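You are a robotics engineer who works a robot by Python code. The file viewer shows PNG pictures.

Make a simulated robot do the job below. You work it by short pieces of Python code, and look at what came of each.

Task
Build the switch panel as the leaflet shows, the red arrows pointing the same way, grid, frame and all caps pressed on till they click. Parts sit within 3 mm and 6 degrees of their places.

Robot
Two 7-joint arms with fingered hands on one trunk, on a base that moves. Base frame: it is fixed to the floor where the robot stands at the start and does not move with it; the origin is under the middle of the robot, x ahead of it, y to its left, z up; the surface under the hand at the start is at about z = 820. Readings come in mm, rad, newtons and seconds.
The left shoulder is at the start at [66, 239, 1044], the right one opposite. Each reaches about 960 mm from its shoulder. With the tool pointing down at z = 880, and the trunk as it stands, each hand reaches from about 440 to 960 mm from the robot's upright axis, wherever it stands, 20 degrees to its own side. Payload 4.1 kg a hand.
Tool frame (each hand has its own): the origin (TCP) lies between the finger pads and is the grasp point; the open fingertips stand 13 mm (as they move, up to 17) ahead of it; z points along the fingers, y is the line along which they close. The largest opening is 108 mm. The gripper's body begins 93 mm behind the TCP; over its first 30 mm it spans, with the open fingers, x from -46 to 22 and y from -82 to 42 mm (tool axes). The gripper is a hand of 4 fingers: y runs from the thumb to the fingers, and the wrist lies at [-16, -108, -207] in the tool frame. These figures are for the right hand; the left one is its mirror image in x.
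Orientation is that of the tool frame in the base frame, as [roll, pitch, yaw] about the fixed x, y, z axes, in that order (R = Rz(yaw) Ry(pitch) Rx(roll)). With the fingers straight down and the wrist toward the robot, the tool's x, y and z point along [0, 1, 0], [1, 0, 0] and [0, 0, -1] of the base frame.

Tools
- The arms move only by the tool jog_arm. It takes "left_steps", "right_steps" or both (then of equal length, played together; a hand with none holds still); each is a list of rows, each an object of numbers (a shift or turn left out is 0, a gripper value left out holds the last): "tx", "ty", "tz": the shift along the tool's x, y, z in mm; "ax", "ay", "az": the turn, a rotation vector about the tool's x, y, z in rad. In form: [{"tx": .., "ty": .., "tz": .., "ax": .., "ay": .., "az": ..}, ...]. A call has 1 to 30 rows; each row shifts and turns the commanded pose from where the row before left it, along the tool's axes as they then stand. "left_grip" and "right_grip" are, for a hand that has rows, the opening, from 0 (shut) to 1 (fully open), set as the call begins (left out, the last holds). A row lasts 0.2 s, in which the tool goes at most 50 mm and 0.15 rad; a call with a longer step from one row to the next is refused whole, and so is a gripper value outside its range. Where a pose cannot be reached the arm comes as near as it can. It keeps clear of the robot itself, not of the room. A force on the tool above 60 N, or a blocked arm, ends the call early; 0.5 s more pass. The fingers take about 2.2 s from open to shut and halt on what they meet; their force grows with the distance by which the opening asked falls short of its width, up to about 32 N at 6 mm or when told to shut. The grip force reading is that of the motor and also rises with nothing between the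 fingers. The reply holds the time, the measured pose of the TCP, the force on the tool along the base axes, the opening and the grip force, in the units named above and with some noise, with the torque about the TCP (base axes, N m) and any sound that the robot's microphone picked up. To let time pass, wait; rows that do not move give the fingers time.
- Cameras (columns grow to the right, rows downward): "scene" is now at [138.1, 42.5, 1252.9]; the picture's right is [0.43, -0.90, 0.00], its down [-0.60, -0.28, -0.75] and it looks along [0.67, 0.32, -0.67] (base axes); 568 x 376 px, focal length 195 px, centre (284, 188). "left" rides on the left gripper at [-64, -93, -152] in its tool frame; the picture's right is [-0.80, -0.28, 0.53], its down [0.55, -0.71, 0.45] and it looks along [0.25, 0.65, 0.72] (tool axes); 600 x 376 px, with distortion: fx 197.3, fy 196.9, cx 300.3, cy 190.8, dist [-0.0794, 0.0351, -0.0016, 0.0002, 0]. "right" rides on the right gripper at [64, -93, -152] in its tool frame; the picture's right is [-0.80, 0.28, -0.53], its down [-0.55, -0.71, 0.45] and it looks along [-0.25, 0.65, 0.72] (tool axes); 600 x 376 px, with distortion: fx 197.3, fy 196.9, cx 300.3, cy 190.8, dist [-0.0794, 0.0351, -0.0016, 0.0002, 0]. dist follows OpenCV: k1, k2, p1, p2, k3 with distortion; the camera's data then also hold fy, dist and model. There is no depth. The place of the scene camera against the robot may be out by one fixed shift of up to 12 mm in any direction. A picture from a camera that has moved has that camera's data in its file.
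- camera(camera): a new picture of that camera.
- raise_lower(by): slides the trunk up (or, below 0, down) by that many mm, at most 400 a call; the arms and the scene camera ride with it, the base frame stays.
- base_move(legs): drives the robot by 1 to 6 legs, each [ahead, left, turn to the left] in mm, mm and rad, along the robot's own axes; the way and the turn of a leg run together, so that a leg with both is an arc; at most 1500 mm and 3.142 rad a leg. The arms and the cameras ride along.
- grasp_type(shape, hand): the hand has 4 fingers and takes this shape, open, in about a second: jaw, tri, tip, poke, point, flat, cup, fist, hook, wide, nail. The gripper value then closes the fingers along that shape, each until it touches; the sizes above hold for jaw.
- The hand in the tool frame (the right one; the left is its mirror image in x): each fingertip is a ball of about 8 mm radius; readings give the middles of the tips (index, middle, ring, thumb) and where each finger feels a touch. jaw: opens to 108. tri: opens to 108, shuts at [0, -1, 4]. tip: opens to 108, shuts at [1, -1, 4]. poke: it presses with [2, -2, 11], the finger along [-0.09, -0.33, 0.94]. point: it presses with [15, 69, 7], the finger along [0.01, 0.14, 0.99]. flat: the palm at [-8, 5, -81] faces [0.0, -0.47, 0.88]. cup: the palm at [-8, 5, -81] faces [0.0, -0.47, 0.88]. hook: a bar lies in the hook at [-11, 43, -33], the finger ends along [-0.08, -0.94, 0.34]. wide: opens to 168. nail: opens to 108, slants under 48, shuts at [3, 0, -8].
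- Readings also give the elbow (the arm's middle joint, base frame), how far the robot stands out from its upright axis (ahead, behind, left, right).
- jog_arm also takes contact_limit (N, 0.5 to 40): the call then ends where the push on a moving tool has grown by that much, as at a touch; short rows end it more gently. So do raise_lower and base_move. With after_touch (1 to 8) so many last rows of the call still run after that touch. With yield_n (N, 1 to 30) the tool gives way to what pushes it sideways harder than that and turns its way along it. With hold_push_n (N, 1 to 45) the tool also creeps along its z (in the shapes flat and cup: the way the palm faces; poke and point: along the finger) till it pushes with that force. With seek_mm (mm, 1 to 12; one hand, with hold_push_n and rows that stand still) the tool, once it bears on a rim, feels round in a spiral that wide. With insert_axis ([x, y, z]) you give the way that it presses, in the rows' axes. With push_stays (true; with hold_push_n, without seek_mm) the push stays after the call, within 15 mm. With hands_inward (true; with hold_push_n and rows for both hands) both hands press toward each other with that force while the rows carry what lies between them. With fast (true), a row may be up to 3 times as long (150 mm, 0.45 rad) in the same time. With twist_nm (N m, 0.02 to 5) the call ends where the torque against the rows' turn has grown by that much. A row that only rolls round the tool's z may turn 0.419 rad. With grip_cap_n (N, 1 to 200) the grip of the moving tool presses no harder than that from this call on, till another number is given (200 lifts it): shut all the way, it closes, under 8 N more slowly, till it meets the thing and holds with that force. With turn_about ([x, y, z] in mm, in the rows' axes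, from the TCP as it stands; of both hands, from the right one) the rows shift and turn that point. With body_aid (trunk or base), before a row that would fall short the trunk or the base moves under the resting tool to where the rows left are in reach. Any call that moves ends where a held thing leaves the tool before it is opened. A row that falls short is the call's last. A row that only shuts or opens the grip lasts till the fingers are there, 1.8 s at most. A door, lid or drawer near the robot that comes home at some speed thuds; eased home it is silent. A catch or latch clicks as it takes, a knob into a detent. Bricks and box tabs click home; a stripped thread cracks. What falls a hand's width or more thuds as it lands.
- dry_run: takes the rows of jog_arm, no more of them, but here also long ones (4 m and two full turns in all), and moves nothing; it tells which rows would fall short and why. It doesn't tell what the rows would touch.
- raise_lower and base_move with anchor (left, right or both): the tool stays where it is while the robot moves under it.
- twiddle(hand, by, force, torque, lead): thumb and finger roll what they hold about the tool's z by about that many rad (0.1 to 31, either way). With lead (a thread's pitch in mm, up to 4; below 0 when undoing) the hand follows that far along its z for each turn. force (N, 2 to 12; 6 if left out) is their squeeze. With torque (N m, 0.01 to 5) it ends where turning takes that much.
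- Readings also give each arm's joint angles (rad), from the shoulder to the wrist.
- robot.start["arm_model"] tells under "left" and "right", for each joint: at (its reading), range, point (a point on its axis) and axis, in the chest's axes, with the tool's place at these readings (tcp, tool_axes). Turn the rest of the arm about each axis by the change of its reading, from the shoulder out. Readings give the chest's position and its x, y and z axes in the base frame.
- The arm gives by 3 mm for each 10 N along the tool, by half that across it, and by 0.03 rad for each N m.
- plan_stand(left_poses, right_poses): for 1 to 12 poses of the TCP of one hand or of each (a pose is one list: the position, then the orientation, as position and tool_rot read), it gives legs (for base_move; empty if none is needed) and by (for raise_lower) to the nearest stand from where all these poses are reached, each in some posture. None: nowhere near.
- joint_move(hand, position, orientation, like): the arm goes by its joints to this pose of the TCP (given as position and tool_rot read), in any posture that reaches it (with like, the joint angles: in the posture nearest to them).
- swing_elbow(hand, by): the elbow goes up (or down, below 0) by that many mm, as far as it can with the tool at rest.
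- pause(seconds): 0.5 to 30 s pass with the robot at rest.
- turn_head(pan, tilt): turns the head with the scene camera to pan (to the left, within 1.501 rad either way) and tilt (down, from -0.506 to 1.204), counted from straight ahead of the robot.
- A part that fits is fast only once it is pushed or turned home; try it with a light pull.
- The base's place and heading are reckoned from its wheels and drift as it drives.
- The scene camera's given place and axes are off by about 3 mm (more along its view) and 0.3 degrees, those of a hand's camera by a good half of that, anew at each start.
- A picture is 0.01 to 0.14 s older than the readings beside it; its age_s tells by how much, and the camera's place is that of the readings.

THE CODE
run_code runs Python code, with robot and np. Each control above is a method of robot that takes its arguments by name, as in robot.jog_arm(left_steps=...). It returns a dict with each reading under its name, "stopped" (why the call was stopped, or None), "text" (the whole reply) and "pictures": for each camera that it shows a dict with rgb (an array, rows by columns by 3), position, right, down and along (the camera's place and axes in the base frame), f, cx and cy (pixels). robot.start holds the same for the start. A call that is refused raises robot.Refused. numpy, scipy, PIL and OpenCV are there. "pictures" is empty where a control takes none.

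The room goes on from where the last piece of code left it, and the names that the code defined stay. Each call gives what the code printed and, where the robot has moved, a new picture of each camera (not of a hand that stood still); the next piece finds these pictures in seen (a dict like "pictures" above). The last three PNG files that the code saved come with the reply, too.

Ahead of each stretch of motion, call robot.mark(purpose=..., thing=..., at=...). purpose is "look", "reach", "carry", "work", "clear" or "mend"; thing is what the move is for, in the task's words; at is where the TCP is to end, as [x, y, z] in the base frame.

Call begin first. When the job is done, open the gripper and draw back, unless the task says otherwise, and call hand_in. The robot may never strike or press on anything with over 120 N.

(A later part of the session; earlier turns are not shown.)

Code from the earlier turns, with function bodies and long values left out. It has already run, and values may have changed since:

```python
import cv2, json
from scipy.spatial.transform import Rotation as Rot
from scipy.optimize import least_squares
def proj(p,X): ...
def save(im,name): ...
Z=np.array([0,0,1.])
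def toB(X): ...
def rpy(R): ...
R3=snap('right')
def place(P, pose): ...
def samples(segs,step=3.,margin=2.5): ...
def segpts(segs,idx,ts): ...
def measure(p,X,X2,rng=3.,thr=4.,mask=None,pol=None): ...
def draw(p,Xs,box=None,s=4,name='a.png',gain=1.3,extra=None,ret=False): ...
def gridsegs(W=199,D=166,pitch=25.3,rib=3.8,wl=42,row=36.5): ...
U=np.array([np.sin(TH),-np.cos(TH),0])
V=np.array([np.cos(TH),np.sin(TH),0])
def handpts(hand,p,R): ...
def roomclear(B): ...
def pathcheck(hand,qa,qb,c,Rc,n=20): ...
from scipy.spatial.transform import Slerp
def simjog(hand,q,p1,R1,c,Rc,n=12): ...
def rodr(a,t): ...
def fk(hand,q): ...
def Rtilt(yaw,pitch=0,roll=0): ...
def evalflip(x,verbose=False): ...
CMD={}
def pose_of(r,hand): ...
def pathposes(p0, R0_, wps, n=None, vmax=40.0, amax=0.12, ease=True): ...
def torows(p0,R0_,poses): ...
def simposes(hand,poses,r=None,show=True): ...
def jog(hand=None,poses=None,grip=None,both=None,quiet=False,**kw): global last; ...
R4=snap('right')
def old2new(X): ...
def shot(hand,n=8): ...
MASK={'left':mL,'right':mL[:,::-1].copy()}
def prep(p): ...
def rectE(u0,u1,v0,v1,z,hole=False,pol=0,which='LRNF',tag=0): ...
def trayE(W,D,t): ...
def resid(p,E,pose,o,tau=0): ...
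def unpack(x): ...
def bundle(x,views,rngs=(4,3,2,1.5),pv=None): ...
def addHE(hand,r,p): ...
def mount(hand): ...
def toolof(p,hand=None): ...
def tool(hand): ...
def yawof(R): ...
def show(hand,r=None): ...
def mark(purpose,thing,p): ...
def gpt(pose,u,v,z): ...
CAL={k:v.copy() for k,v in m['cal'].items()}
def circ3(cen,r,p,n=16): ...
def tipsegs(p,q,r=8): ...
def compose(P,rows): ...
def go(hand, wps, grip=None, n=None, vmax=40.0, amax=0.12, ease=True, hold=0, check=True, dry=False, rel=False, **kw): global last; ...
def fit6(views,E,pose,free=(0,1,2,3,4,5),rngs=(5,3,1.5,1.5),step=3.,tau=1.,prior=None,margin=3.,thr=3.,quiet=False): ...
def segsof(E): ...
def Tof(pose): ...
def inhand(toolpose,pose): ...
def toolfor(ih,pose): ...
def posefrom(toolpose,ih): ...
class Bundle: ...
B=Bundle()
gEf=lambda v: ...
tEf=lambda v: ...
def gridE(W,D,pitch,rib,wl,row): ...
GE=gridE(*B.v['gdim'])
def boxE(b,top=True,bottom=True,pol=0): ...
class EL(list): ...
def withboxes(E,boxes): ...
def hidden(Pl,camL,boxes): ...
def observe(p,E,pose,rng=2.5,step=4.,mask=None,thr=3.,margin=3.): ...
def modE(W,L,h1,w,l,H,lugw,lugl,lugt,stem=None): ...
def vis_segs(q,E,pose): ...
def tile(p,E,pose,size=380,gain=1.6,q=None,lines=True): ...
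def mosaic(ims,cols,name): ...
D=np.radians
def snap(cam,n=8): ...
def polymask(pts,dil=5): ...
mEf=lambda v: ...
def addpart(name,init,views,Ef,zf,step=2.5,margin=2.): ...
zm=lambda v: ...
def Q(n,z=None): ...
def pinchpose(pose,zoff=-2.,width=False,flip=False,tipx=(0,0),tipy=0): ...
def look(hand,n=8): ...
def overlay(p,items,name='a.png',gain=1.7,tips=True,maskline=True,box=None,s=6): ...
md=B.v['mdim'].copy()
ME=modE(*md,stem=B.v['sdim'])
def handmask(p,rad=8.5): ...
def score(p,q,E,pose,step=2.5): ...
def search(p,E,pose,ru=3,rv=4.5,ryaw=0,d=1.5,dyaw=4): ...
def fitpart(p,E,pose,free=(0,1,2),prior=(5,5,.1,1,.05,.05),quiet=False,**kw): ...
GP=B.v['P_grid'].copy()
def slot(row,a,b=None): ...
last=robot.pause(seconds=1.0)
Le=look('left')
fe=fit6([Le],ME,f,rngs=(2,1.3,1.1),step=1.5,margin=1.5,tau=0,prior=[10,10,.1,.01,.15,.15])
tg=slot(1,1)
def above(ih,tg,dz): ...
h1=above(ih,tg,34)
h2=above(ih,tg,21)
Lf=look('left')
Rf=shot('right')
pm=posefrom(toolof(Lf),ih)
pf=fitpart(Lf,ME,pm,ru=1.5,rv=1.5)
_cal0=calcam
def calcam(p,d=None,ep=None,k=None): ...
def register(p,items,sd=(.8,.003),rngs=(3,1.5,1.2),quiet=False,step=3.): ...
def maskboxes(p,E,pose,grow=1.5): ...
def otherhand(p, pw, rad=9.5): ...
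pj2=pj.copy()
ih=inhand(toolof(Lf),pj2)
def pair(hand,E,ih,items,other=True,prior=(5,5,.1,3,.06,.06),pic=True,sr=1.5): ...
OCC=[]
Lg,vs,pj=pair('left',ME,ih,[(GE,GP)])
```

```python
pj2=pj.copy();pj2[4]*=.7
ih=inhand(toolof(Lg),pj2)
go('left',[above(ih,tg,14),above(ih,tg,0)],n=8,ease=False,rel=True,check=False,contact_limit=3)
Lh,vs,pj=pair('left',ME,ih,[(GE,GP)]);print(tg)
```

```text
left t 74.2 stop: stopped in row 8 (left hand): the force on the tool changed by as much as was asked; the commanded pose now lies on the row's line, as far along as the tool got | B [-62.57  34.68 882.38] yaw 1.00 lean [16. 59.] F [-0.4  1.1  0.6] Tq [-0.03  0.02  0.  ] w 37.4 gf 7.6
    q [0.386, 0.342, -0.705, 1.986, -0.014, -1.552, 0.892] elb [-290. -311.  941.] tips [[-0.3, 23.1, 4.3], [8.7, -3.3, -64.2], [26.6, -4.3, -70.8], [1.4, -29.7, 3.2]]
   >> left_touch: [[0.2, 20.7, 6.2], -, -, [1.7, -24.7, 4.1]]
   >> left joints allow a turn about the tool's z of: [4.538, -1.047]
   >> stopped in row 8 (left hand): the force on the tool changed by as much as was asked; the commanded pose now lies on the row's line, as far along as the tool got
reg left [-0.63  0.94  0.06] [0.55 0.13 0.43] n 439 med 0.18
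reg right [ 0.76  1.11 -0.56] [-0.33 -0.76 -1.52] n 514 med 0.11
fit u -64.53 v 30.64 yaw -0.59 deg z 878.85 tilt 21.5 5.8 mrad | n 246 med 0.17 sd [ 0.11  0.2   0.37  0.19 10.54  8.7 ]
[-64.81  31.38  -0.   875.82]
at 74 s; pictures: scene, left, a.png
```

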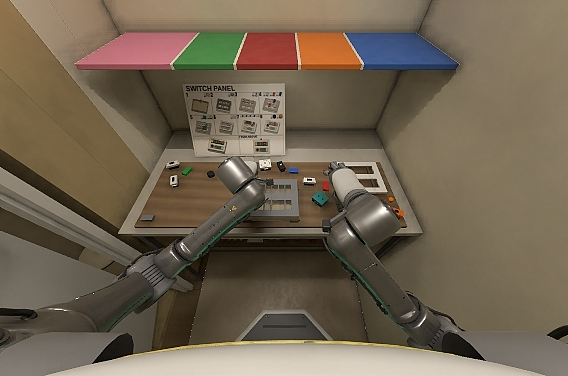

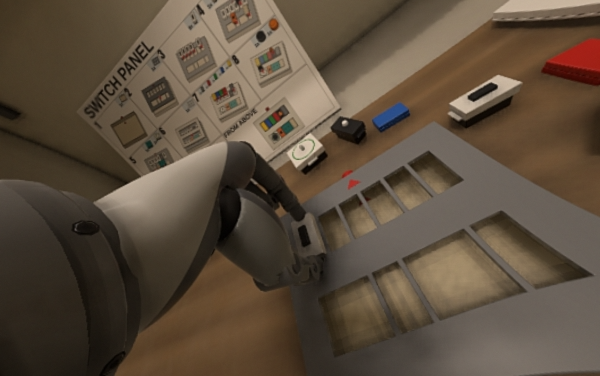

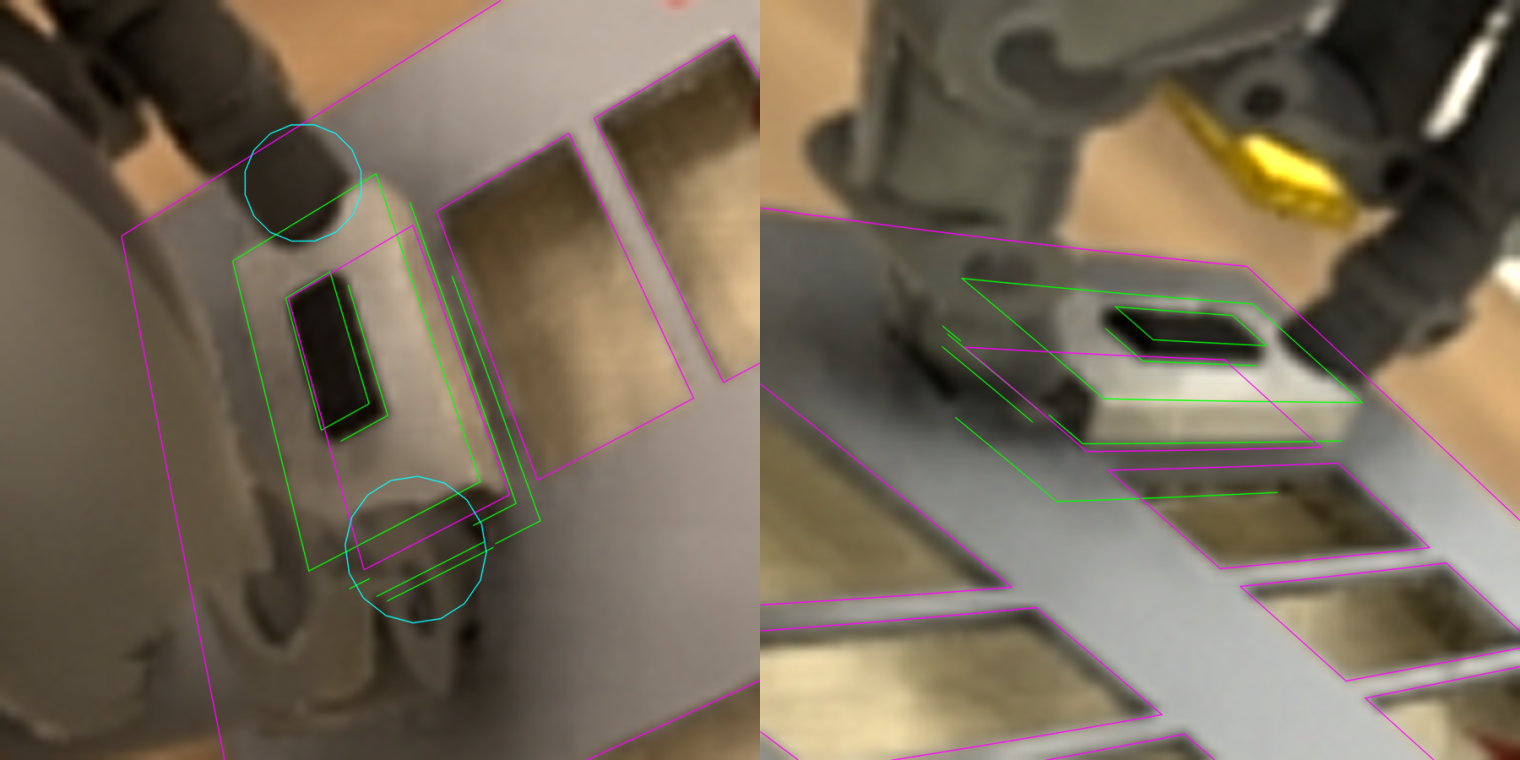

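```python
p0,R0_=CMD['left']
mark('clear','white switch 1',p0+[0,0,28])
go('left',[(p0+[0,0,1],R0_)],n=1,hold=2,grip=0.58,check=False)
go('left',[(p0+[0,0,28],R0_)],n=2,check=False)
def seated(E,tg,items,hands=('left','right'),name='a.png',free=(0,1,2,3,4,5)):
    vs=[look(h_) for h_ in hands]
    if len(vs)==2: vs[1]['mask']=vs[1]['mask']|otherhand(vs[1],vs[0])
    for p in vs:
        m0=p['mask'];p['mask']=m0|maskboxes(p,E,tg,2.5)
        for E_,ps in OCC: p['mask']=p['mask']|maskboxes(p,E_,ps,1)
        register(p,items);p['mask']=m0
    pj=fit6(vs,E,tg,free=free,rngs=(2.5,1.6,1.2,1.1),step=1.5,margin=1.5,tau=0,prior=(5,5,.1,3,.06,.06));print('   target',tg)
    ims=[overlay(p,[(E,pj)]+items,None,gain=1.7 if p['hand']=='left' else 2,tips=False,maskline=False) for p in vs]
    save(np.hstack([cv2.resize(i,(760,760),interpolation=cv2.INTER_AREA) for i in ims]),name);return vs,pj
def modTop(W,L,h1,stem=None,lug=(15,4,2.5)):
    up_=(-W/2,W/2,-L/2,L/2,-h1,0);lg=(-lug[0]/2,lug[0]/2,-L/2-lug[1],L/2+lug[1],-h1,-h1+lug[2]);E=boxE(up_,pol=2);bx=[up_,lg]
    if stem is not None:
        sb=(-stem[0]/2,stem[0]/2,-stem[1]/2,stem[1]/2,0,stem[2]);bx.append(sb)
        E+=rectE(*sb[:4],stem[2],tag=1,pol=-1)+rectE(*sb[:4],0,tag=2,pol=-1)
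    return withboxes(E,bx)
MT=modTop(24,45,9.2,B.v['sdim'])
vs1,pj=seated(MT,tg,[(GE,GP)])
```

```text
left t 75.3 stop: None | B [-63.45  34.08 882.68] yaw 0.89 lean [14. 59.] F [ 0.2  0.3 -0.4] Tq [-0.01  0.01  0.  ] w 56.2 gf 0.1
    q [0.384, 0.344, -0.705, 1.99, -0.014, -1.553, 0.89] elb [-290. -312.  939.] tips [[0.3, 34.7, 4.7], [9.5, -4.1, -58.9], [27.5, -5.9, -65.7], [4.0, -39.2, 2.6]]
   >> left_mean force: [0.37, -0.36, 0.21]
   >> left_touch: [-, -, -, [0.2, -44.0, 12.6]]
   >> right_mean force: [0.3, -0.12, 0.34]
   >> left joints allow a turn about the tool's z of: [4.538, -1.047]
    meas-cmd [-0.88 -0.6  -0.7 ] [-0.  1.  2.]
left t 76.1 stop: None | B [-62.48  33.04 910.38] yaw 0.87 lean [16. 61.] F [ 0.1 -0.  -0.4] Tq [-0.   -0.01 -0.01] w 65.8 gf 0.0
    q [0.415, 0.337, -0.682, 2.037, 0.009, -1.627, 0.876] elb [-287. -299.  948.] tips [[-0.3, 38.5, 4.8], [8.7, -4.2, -50.8], [27.2, -7.9, -60.2], [4.2, -39.8, 3.3]]
   >> left joints allow a turn about the tool's z of: [4.538, -1.047]
    meas-cmd [ 0.1  -1.64  0.01] [-2. -1.  2.]
reg left [-0.38  0.47  0.53] [-0.18 -0.57 -0.53] n 483 med 0.16
reg right [ 0.75  1.18 -0.58] [-0.26 -0.62 -1.37] n 533 med 0.11
fit u -65.23 v 30.82 yaw -0.21 deg z 876.61 tilt 19.1 -2.7 mrad | n 266 med 0.16 sd [0.11 0.16 0.35 0.17 9.75 5.43]
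   target [-64.81  31.38  -0.   875.82]
at 76 s; pictures: scene, left, a.png
```

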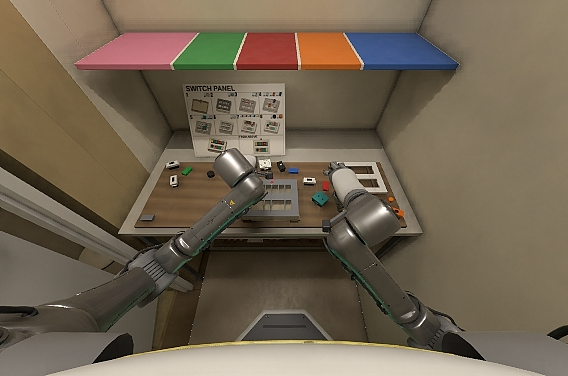

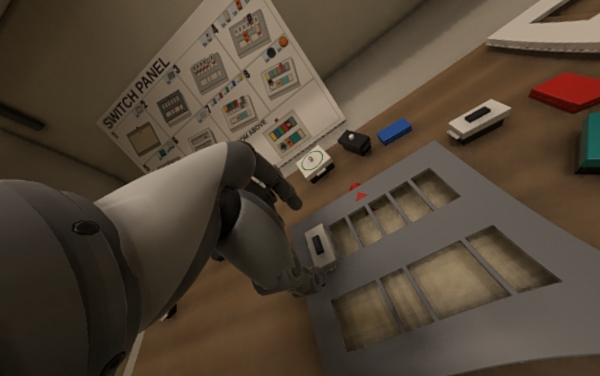

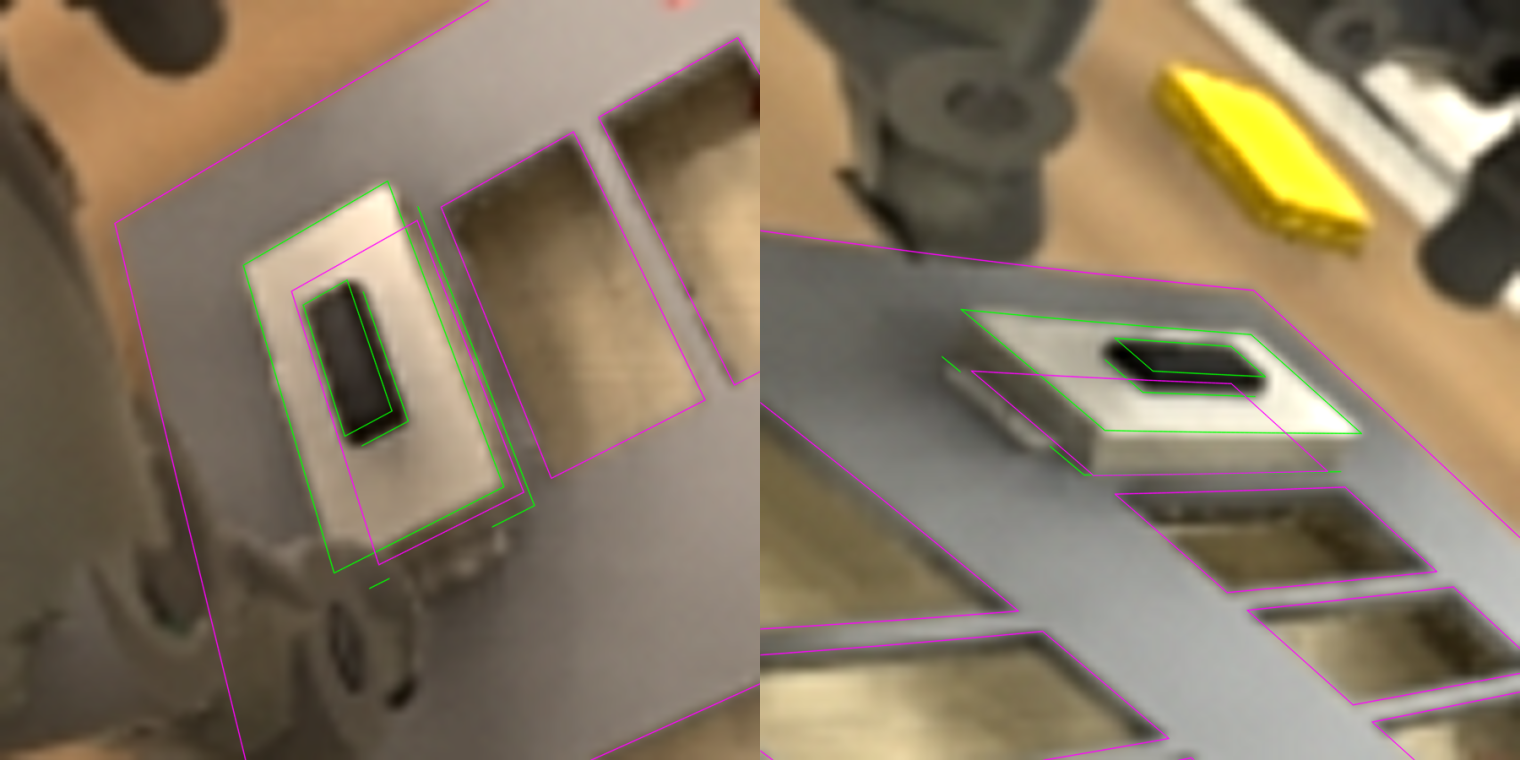

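```python
md[2]=10;md[3]=18.5;md[4]=38.5;md[7]=4;md[8]=2.5;ME=modE(*md,stem=B.v['sdim']);MT=modTop(24,45,10,B.v['sdim'])
def slot(row,a,b=None):
    b=a if b is None else b
    P=toB(gpt(GP,((a+b)/2-3.5)*25,36*row,0));return np.array([P[0],P[1],GP[2],GP[3]+10])
PLACED={'W1':pj[:4].copy()};OCC=[(MT,PLACED['W1'])]
def reach(hand,pg,Rg,thing,grip,hover=26,rise=0,lead=35,n=None,cap=8,zvia=None,dry=False):
    p0,R0_=CMD[hand];d=pg-p0;d[2]=0;d/=np.linalg.norm(d)
    wps=([(p0+[0,0,rise]+6*d,R0_)] if rise else [])+[(pg+[0,0,zvia or hover+26]-lead*d,Rg),(pg+[0,0,hover+14],Rg),(pg+[0,0,hover],Rg)]
    if not dry: mark('reach',thing,pg)
    return go(hand,wps,grip=grip,hold=1,n=n,grip_cap_n=cap,dry=dry)
pW=Q('W2');pg,Rg=pinchpose(pW,zoff=.5,tipx=(1.7,0),tipy=-1.5)
reach('left',pg,Rg,'white switch 2',0.58)
La=look('left');pW=fitpart(La,ME,pW,ru=1.5,rv=1.5)[:4];overlay(La,[(ME,pW)]);print(Q('W2'))
```

```text
left sim: err 0.0 limit margin 0.38 q [ 0.3   0.7  -0.22  1.76  0.36 -1.35  0.7 ] elbow [-423. -346. 1000.] hand[R,L,shelf,table,leaf] [522.  70. 179.   7. 102.] elb [830. 192. 540. 192. 548.] rows 12
left t 79.4 stop: None | B [-398.3    86.32  880.46] yaw 17.90 lean [-0. -2.] F [-0.1  0.7  0. ] Tq [0.03 0.02 0.01] w 65.5 gf 0.1
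    q [0.293, 0.695, -0.222, 1.765, 0.354, -1.344, 0.696] elb [-427. -349.  996.] tips [[-0.3, 38.5, 4.8], [8.7, -4.2, -50.8], [27.2, -7.9, -60.2], [4.2, -39.8, 3.3]]
   >> left joints allow a turn about the tool's z of: [3.665, -2.793]
    meas-cmd [-1.46 -0.86 -3.5 ] [2. 1. 7.]
fit u -397.46 v 85.56 yaw 18.39 deg z 857.47 tilt 0.0 0.0 mrad | n 186 med 0.21 sd [0.07 0.09 0.32 0.   0.   0.  ]
[-397.98   85.22    0.32  857.47]
at 79 s; pictures: scene, left, a.png
```

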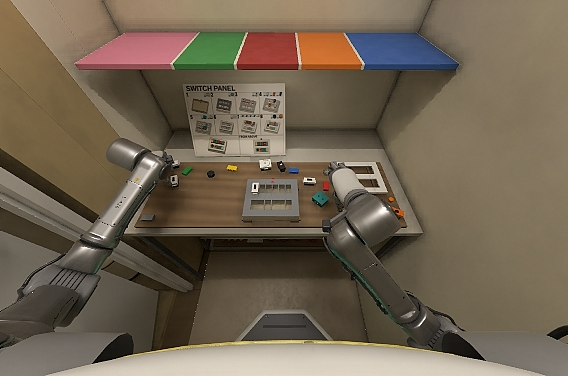

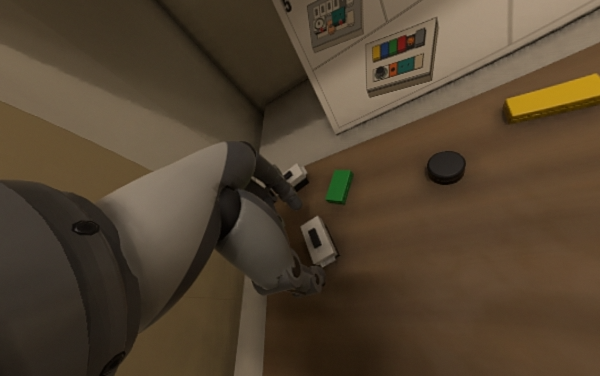

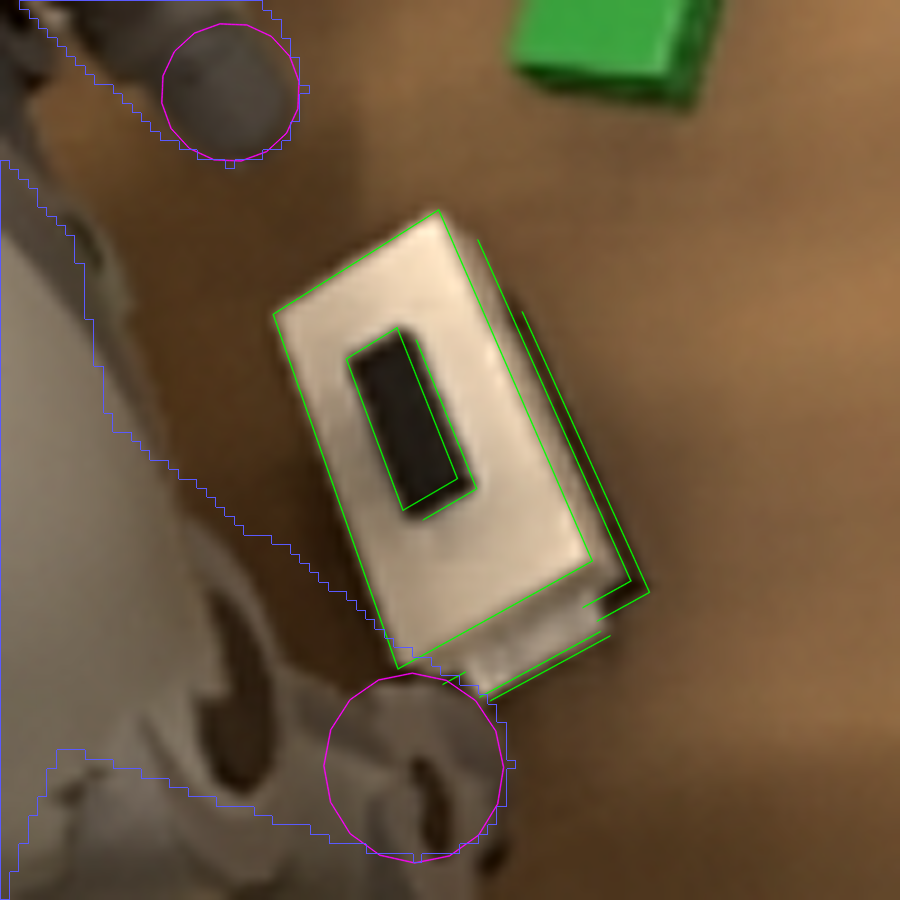

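```python
def go(hand,wps,grip=None,n=None,vmax=40.,amax=.12,ease=True,hold=0,check=True,dry=False,rel=False,**kw):
    global last
    pm,Rm=tool(hand)
    p0,R0_=(pm,Rm) if rel else CMD[hand]
    poses=pathposes(p0,R0_,wps,n=n,vmax=vmax,amax=amax,ease=ease) if wps else [(p0,R0_)]
    poses+=[poses[-1]]*hold
    if (check and wps) or dry: simposes(hand,poses)
    if dry: return poses
    rows=torows(p0,R0_,poses);args={hand+'_steps':rows}
    if grip is not None: args[hand+'_grip']=float(grip)
    C0=CMD[hand]
    last=robot.jog_arm(**args,**kw)
    p,R=show(hand)
    if last['stopped'] or any(k in kw for k in ('hold_push_n','yield_n','seek_mm')):
        cs=[compose(C0,rows[:i]) for i in range(len(rows)+1)]
        i=int(np.argmin([np.linalg.norm(c_[0]-p) for c_ in cs]));CMD[hand]=(p,cs[i][1])
    else:
        CMD[hand]=compose(C0,rows);e=toB(p)-toB(CMD[hand][0]);er=Rot.from_matrix(CMD[hand][1].T@R).as_rotvec()
        print('    meas-cmd',e,np.round(1000*er))
        # let the estimate of the commanded pose drift toward the measured one
        CMD[hand]=(CMD[hand][0]+.5*(p-CMD[hand][0]),CMD[hand][1]@Rot.from_rotvec(.3*er).as_matrix())
    return last
def show(hand,r=None):
    r=r or last;p,R=tool(hand)
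    print(hand,'t',r['time_s'],'| B',toB(p),'yaw %.2f'%np.degrees(yawof(R)),'lean',np.round(1000*np.array([R[:,2]@U,R[:,2]@V])),'F',np.round([np.dot(r[hand+'_wrist_force'],a) for a in (U,V,Z)],1),'Tq',np.round([np.dot(r[hand+'_ft_torque'],a) for a in (U,V,Z)],2),'w',r[hand+'_gripper_width'],'gf',r[hand+'_gripper_force'])
    tp=r[hand+'_fingertips']
    print('    q',r[hand+'_joint angles'],'elb',np.round(toB(r[hand+'_elbow'])),'tips',[tp[0],tp[3]] if r[hand+'_shape'] in('tip','nail') else tp)
    known=set(robot.start.keys());oh='right' if hand=='left' else 'left'
    for l in r['text'].split('\n'):
        if l.split(':')[0] not in known and 'joints allow' not in l and not l.startswith(oh+'_mean'): print('   >>',l)
    return p,R
pg,Rg=pinchpose(pW,zoff=0,tipx=(1.7,0),tipy=-1.5)
mark('reach','white switch 2',pg)
go('left',[(pg+[0,0,14],Rg),(pg,Rg)],n=3,ease=False,rel=True,contact_limit=5,check=False)
go('left',[],grip=0.3,grip_cap_n=8,hold=5)
Lc=look('left');pWc=fitpart(Lc,ME,pW);overlay(Lc,[(ME,pWc)]);print(inhand(toolof(Lc),pWc)[0])
```

```text
left t 80.8 | B [-395.33   88.98  860.29] yaw 18.42 lean [0. 6.] F [-0.1 -0.2  0.5] Tq [-0.03  0.02 -0.02] w 65.5 gf 0.0
    q [0.279, 0.67, -0.234, 1.726, 0.318, -1.295, 0.705] elb [-419. -354.  990.] tips [[-0.3, 38.5, 4.8], [4.2, -39.8, 3.3]]
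    meas-cmd [-0.47  0.53 -0.68] [-3. -1.  7.]
left t 83.1 | B [-395.29   88.49  861.6 ] yaw 18.36 lean [-0.  7.] F [-0.9  0.2  1.6] Tq [0.03 0.03 0.01] w 39.4 gf 8.3
    q [0.279, 0.67, -0.234, 1.728, 0.318, -1.293, 0.705] elb [-419. -354.  990.] tips [[0.1, 24.5, 4.4], [3.1, -33.6, 2.8]]
   >> left_mean force: [0.21, 0.06, 0.77]
   >> left_touch: [[-0.7, 20.9, 6.1], -, -, [2.5, -25.6, 3.2]]
    meas-cmd [-0.2  -0.23  0.97] [-3. -0.  6.]
fit u -396.50 v 83.93 yaw 17.69 deg z 857.47 tilt 0.0 0.0 mrad | n 140 med 0.13 sd [0.07 0.12 0.31 0.   0.   0.  ]
[ 2.59 -3.98  4.1 ]
at 83 s; pictures: scene, left, a.png
```

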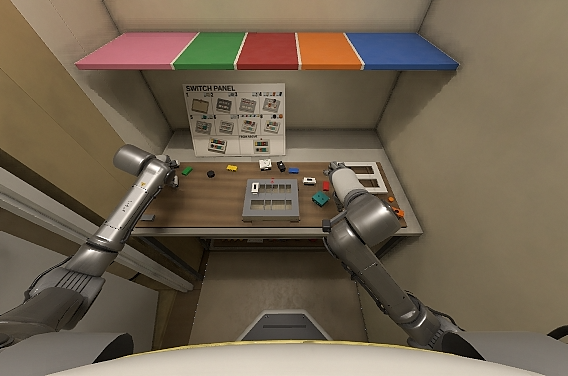

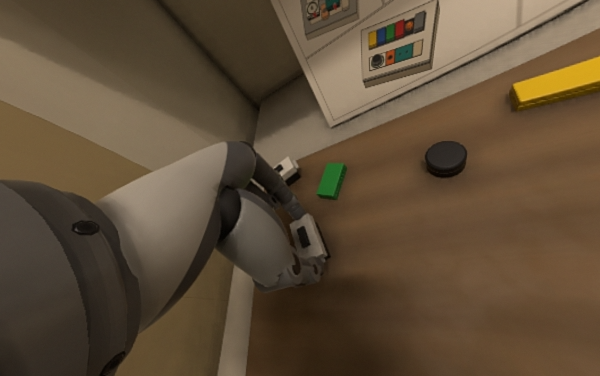

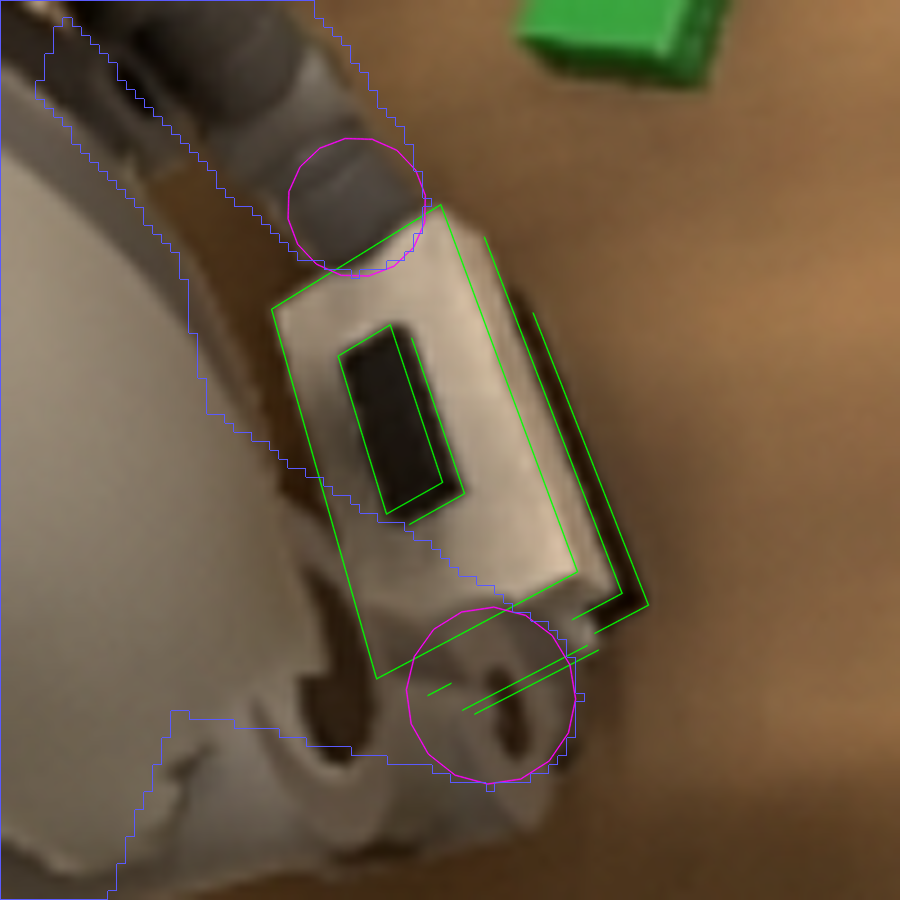

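```python
ih=inhand(toolof(Lc),pWc);tg=slot(1,2)
p0,R0_=CMD['left']
mark('carry','white switch 2',above(ih,tg,4)[0])
go('left',[(p0+[0,0,16],R0_)],n=2,hold=1,check=False)
Ld=look('left');pWd=fitpart(Ld,ME,posefrom(toolof(Ld),ih),free=(0,1,2,4,5),ru=1.5,rv=1.5);overlay(Ld,[(ME,pWd)]);print(inhand(toolof(Ld),pWd)[0])
```

```text
left t 84.2 | B [-395.89   89.42  877.68] yaw 18.44 lean [1. 6.] F [ 0.1 -0.3 -0.5] Tq [-0.02 -0.02  0.01] w 39.1 gf 8.2
    q [0.291, 0.681, -0.223, 1.752, 0.335, -1.332, 0.705] elb [-420. -350.  995.] tips [[0.1, 24.5, 4.4], [3.1, -33.6, 2.8]]
   >> left_touch: [[0.1, 19.5, 4.9], -, -, [3.1, -26.2, 2.7]]
    meas-cmd [-0.7   0.81  0.57] [-1. -1.  3.]
fit u -397.00 v 84.68 yaw 17.83 deg z 873.55 tilt 3.7 -9.4 mrad | n 137 med 0.15 sd [ 0.08  0.12  0.37  0.   17.09 11.49]
[ 2.56 -4.16  4.1 ]
at 84 s; pictures: scene, left, a.png
```

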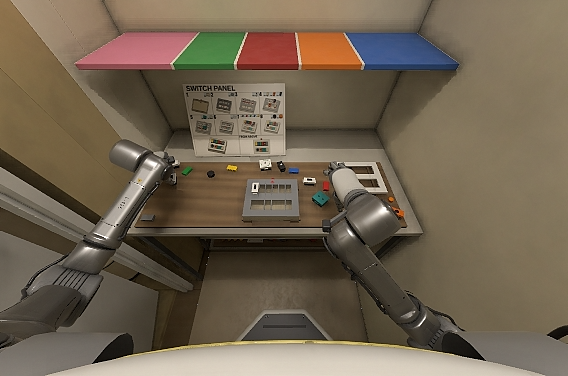

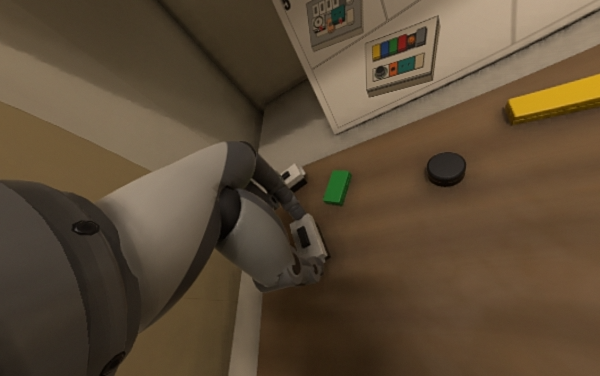

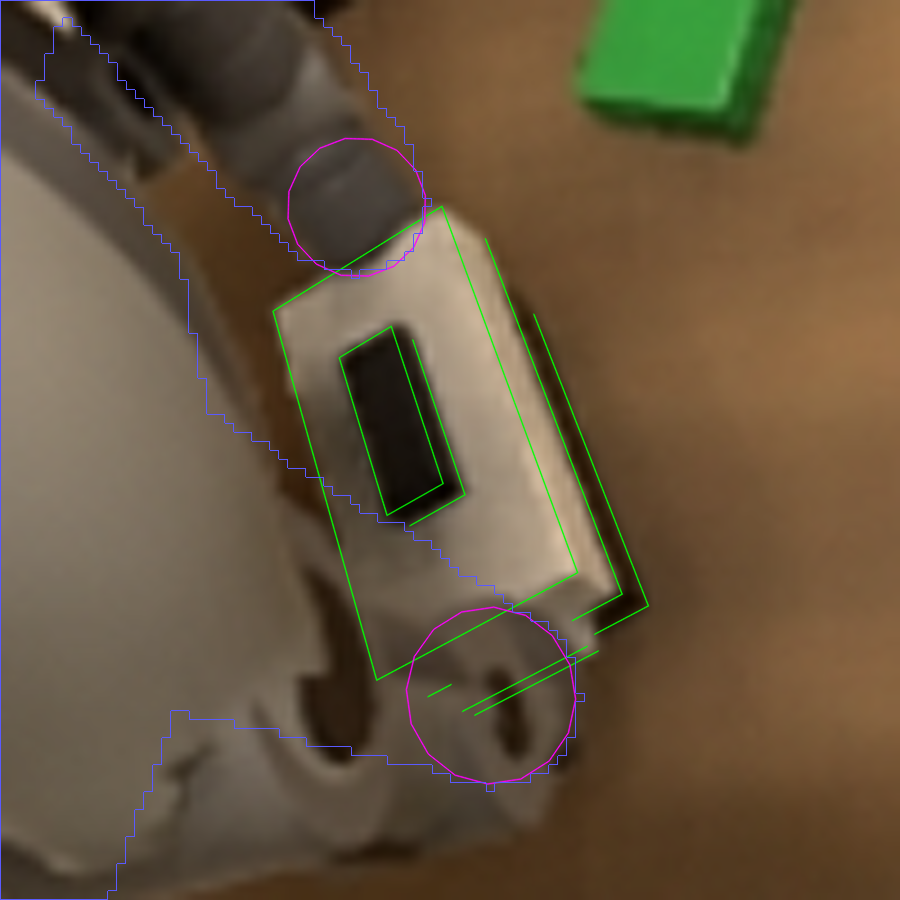

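```python
def pathposes(p0,R0_,wps,n=None,vmax=40.,amax=.12,ease=True):
    P=[np.array(p0,float)]+[np.array(w[0],float) for w in wps];Rs=[R0_]+[w[1] for w in wps]
    vm=[w[2] if len(w)>2 else vmax for w in wps]
    L=[max(np.linalg.norm(P[i+1]-P[i])/vm[i],Rot.from_matrix(Rs[i].T@Rs[i+1]).magnitude()/amax,1e-3) for i in range(len(wps))]
    T=np.r_[0,np.cumsum(L)];es=ease and T[-1]>2
    if n is None: n=int(np.ceil(T[-1]*(1.15 if es else 1)))
    n=max(n,1);x=np.arange(1,n+1)/n
    if es:
        a=.12; v_=1/(1-a)
        x=np.where(x<a,v_*x*x/(2*a),np.where(x>1-a,1-v_*(1-x)**2/(2*a),v_*(x-a/2)))
    tt=np.clip(x*T[-1],0,T[-1]); sl=Slerp(T,Rot.from_matrix(np.array(Rs)));Pa=np.array(P)
    return [(np.array([np.interp(t_,T,Pa[:,k]) for k in range(3)]),sl(t_).as_matrix()) for t_ in tt]
def carry(hand,ih,tg,thing,hi=37,lo=19.5,first=None,dry=False,via=None):
    p0,R0_=CMD[hand];h1=above(ih,tg,hi);h2=above(ih,tg,lo);d=h1[0]-p0;d[2]=0;d/=np.linalg.norm(d)
    up=max(h1[0][2]-p0[2]-8,0) if first is None else first
    wps=[(p0+[0,0,up]+12*d,R0_,25)]+(via or [])+[(h1[0]-25*d+[0,0,4],h1[1]),(h1[0],h1[1],20),(h2[0],h2[1],8)]
    if not dry: mark('carry',thing,above(ih,tg,0)[0])
    return go(hand,wps,hold=1,dry=dry)
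ih=inhand(toolof(Ld),np.r_[pWd[:4],0,pWd[5]])
carry('left',ih,tg,'white switch 2')
Lg,vs,pj=pair('left',ME,ih,[(GE,GP)]);print(tg,inhand(toolof(Lg),pj)[0])
```

```text
left sim: err 0.0 limit margin 0.30 q [ 0.46  0.3  -0.72  1.98  0.03 -1.66  0.9 ] elbow [-270. -286.  950.] hand[R,L,shelf,table,leaf] [487.  74. 177.   6. 101.] elb [808. 190. 519. 175. 531.] rows 16
left t 88.6 | B [-37.75  34.82 899.08] yaw 0.90 lean [ 4. 15.] F [0.3 0.8 0.2] Tq [-0.01 -0.01  0.04] w 39.1 gf 7.9
    q [0.459, 0.298, -0.726, 1.97, 0.023, -1.655, 0.909] elb [-268. -285.  952.] tips [[-1.3, 24.2, 4.3], [3.1, -33.6, 2.8]]
   >> left_touch: [[-0.8, 20.0, 5.2], -, -, [2.7, -25.8, 2.9]]
    meas-cmd [-0.45 -0.67 -1.2 ] [-0. -2. -5.]
reg left [0.14 0.12 0.16] [-0.93  0.06 -0.32] n 432 med 0.17
reg right [0.08 0.47 0.41] [-0.94 -1.29 -2.42] n 471 med 0.12
fit u -39.53 v 29.84 yaw -0.67 deg z 894.93 tilt 45.0 -5.6 mrad | n 233 med 0.18 sd [ 0.12  0.18  0.4   0.2  13.04  7.71]
[-39.81  31.37  -0.   876.62] [ 1.88 -5.02  4.07]
at 89 s; pictures: scene, left, a.png
```

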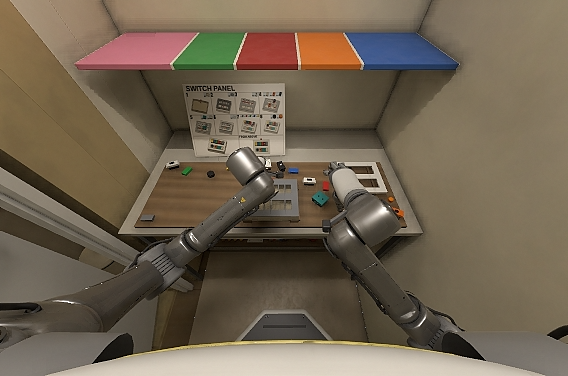

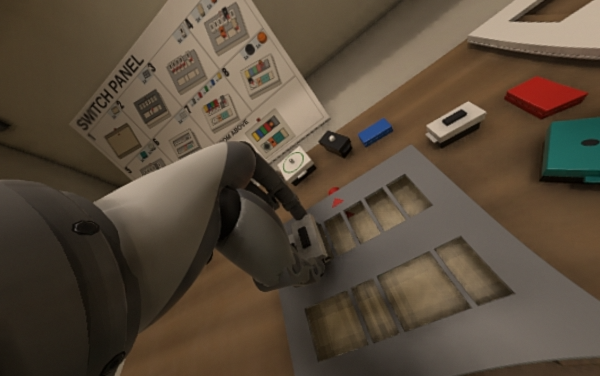

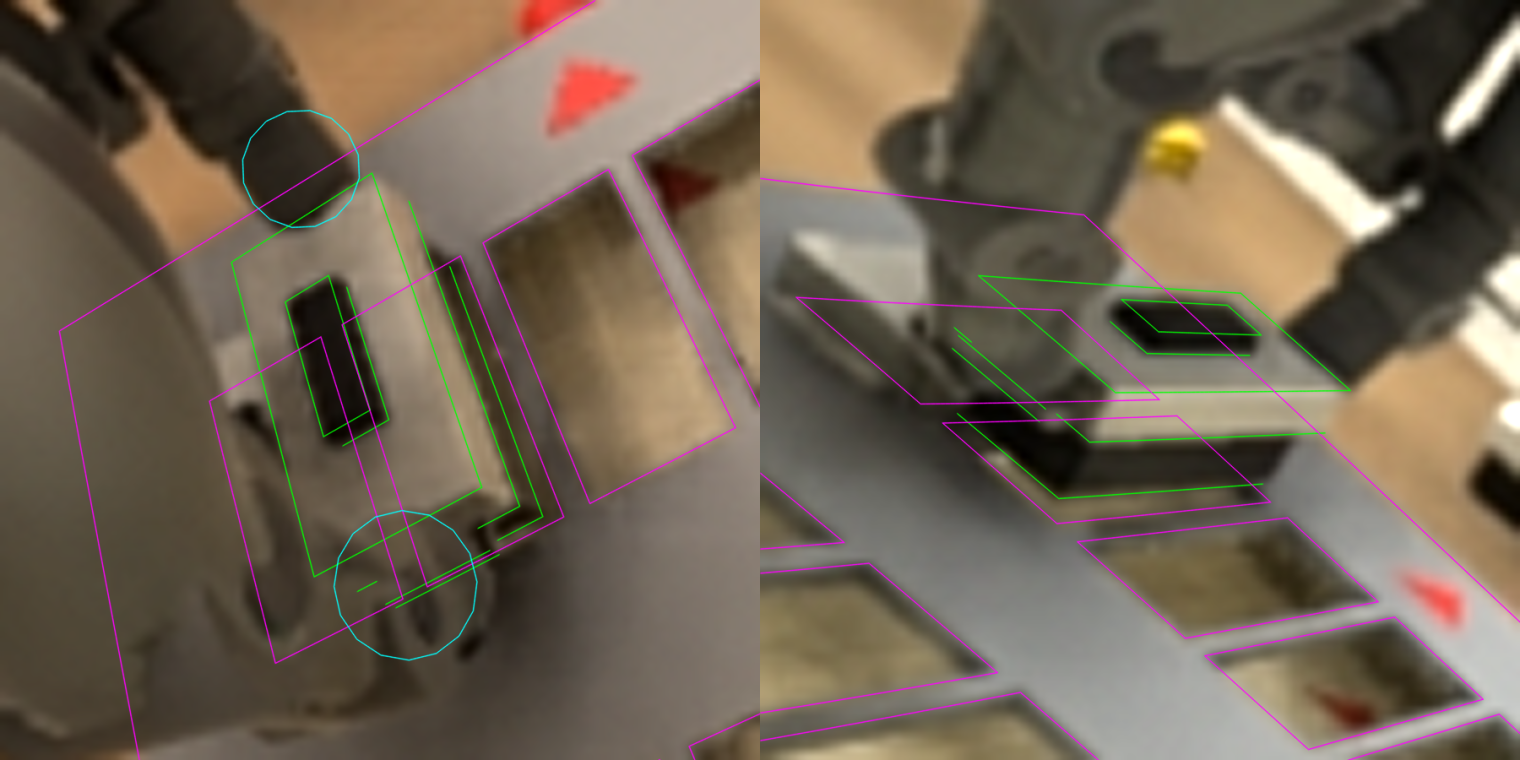

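```python
def insert(hand,a,pj,tg,lim=3,tiltk=.55,dz1=None,n=8,end=-1.,**kw):
    pj2=pj.copy();pj2[4]*=tiltk;ih=inhand(toolof(a),pj2);dz1=pj[3]-tg[3]-1.5 if dz1 is None else dz1
    w1=above(ih,tg,dz1);w2=above(ih,tg,end)
    go(hand,[(w1[0],w1[1],1.6),(w2[0],w2[1],2.6)],ease=False,rel=True,check=False,contact_limit=lim,**kw);return ih
ih=insert('left',Lg,pj,tg)
Lh,vs,pj=pair('left',MT,ih,[(GE,GP)]);print(tg)
```

```text
left t 91.3 | B [-37.31  35.11 881.97] yaw 1.41 lean [-19.  21.] F [ 0.7 -1.1 -0.5] Tq [-0.02  0.03  0.04] w 39.1 gf 7.8
    q [0.447, 0.295, -0.75, 1.929, -0.014, -1.621, 0.92] elb [-271. -293.  950.] tips [[-1.3, 24.2, 4.3], [3.1, -33.6, 2.8]]
   >> left_touch: [[-1.2, 18.3, 5.5], -, -, [1.6, -26.8, 4.1]]
   >> stopped in row 9 (left hand): the force on the tool changed by as much as was asked; the commanded pose now lies on the row's line, as far along as the tool got
reg left [-0.96 -0.37  1.44] [-0.52 -1.02 -0.5 ] n 406 med 0.16
reg right [0.07 0.68 0.39] [-0.67 -1.06 -2.08] n 470 med 0.13
fit u -40.59 v 31.66 yaw 2.01 deg z 877.57 tilt -33.1 -5.6 mrad | n 209 med 0.31 sd [ 0.17  0.25  0.39  0.29 16.81  8.92]
[-39.81  31.37  -0.   876.62]
at 91 s; pictures: scene, left, a.png
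```

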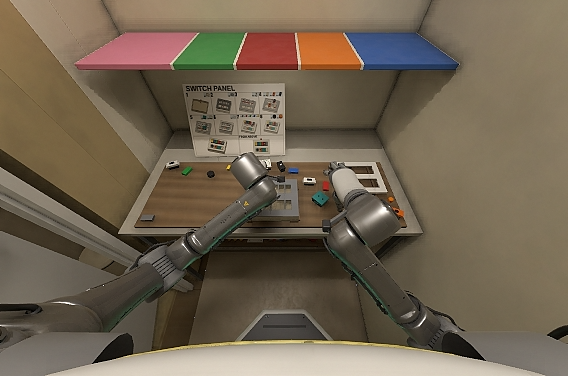

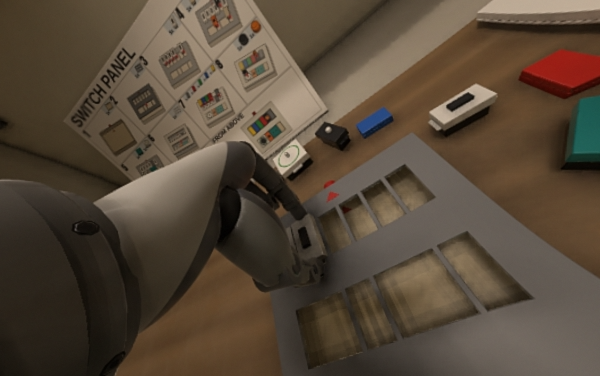

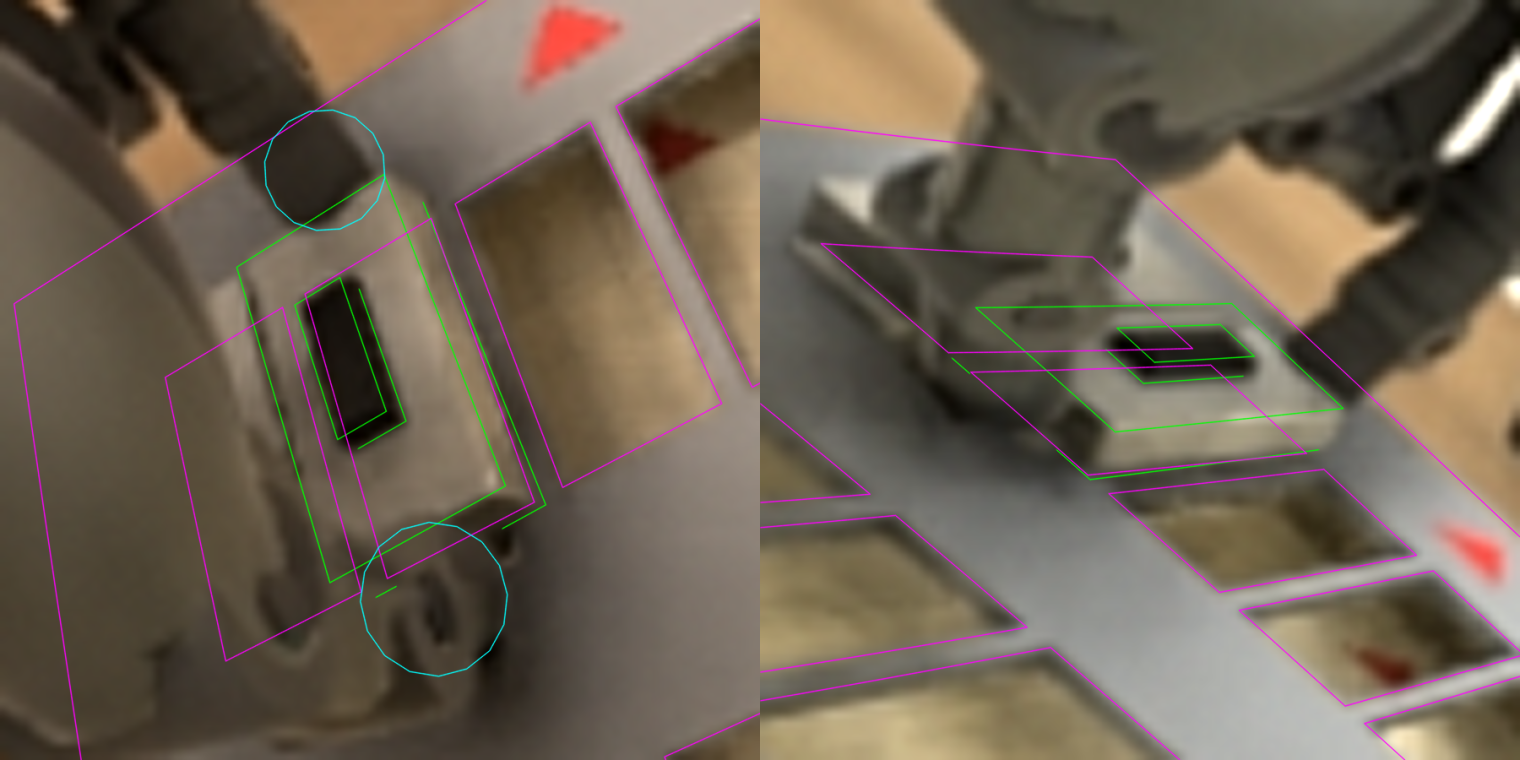

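```python
def release(hand,thing,grip=0.58,up=28,rows=3):
    p0,R0_=CMD[hand];mark('clear',thing,p0+[0,0,up])
    global last
    rws=[dict(tz=-.5)]+[dict(tz=-.3)]*(rows-1)+[dict(tz=-up*.3),dict(tz=-up*.7+.5+.3*(rows-1))]
    last=robot.jog_arm(**{hand+'_steps':rws,hand+'_grip':grip});CMD[hand]=compose(CMD[hand],rws);show(hand)
release('left','white switch 2')
vs2,pj=seated(MT,tg,[(GE,GP)]);PLACED['W2']=pj[:4].copy();OCC.append((MT,PLACED['W2']))
R3c=dict(R3);R3c['mask']=MASK['right']
def withep(p):
    q=dict(p);q['ep']=B.v[p['epn']] if p.get('epn') else None;q.setdefault('mask',MASK[p['hand']]);return q
w3=fit6([withep(R3),withep(R4),Ld],ME,[-440,178,D(-70),857.5],free=(0,1,2),rngs=(3,2,1.3),step=1.5,margin=1.5,tau=0)
mosaic([tile(p,ME,w3) for p in (R3,R4,La,Ld)],4,'b.png')
```

```text
left t 93.8 | B [-38.27  36.62 909.26] yaw 1.37 lean [-21.  23.] F [-0.6  0.4  0.3] Tq [-0.02 -0.02  0.02] w 65.1 gf 0.1
    q [0.476, 0.288, -0.724, 1.976, 0.007, -1.695, 0.901] elb [-264. -278.  953.] tips [[-0.3, 37.8, 5.0], [4.4, -40.0, 3.3]]
reg left [-0.44 -0.08 -0.45] [-0.45  0.68 -1.29] n 442 med 0.17
reg right [0.08 0.68 0.28] [-0.61 -0.98 -2.1 ] n 489 med 0.13
fit u -40.29 v 31.90 yaw -0.41 deg z 876.45 tilt 39.0 0.8 mrad | n 274 med 0.20 sd [0.12 0.16 0.36 0.19 9.95 5.9 ]
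   target [-39.81  31.37  -0.   876.62]
fit u -436.54 v 176.94 yaw -68.10 deg z 857.50 tilt 0.0 0.0 mrad | n 481 med 0.35 sd [0.09 0.09 0.43 0.   0.   0.  ]
at 94 s; pictures: scene, left, a.png, b.png
```

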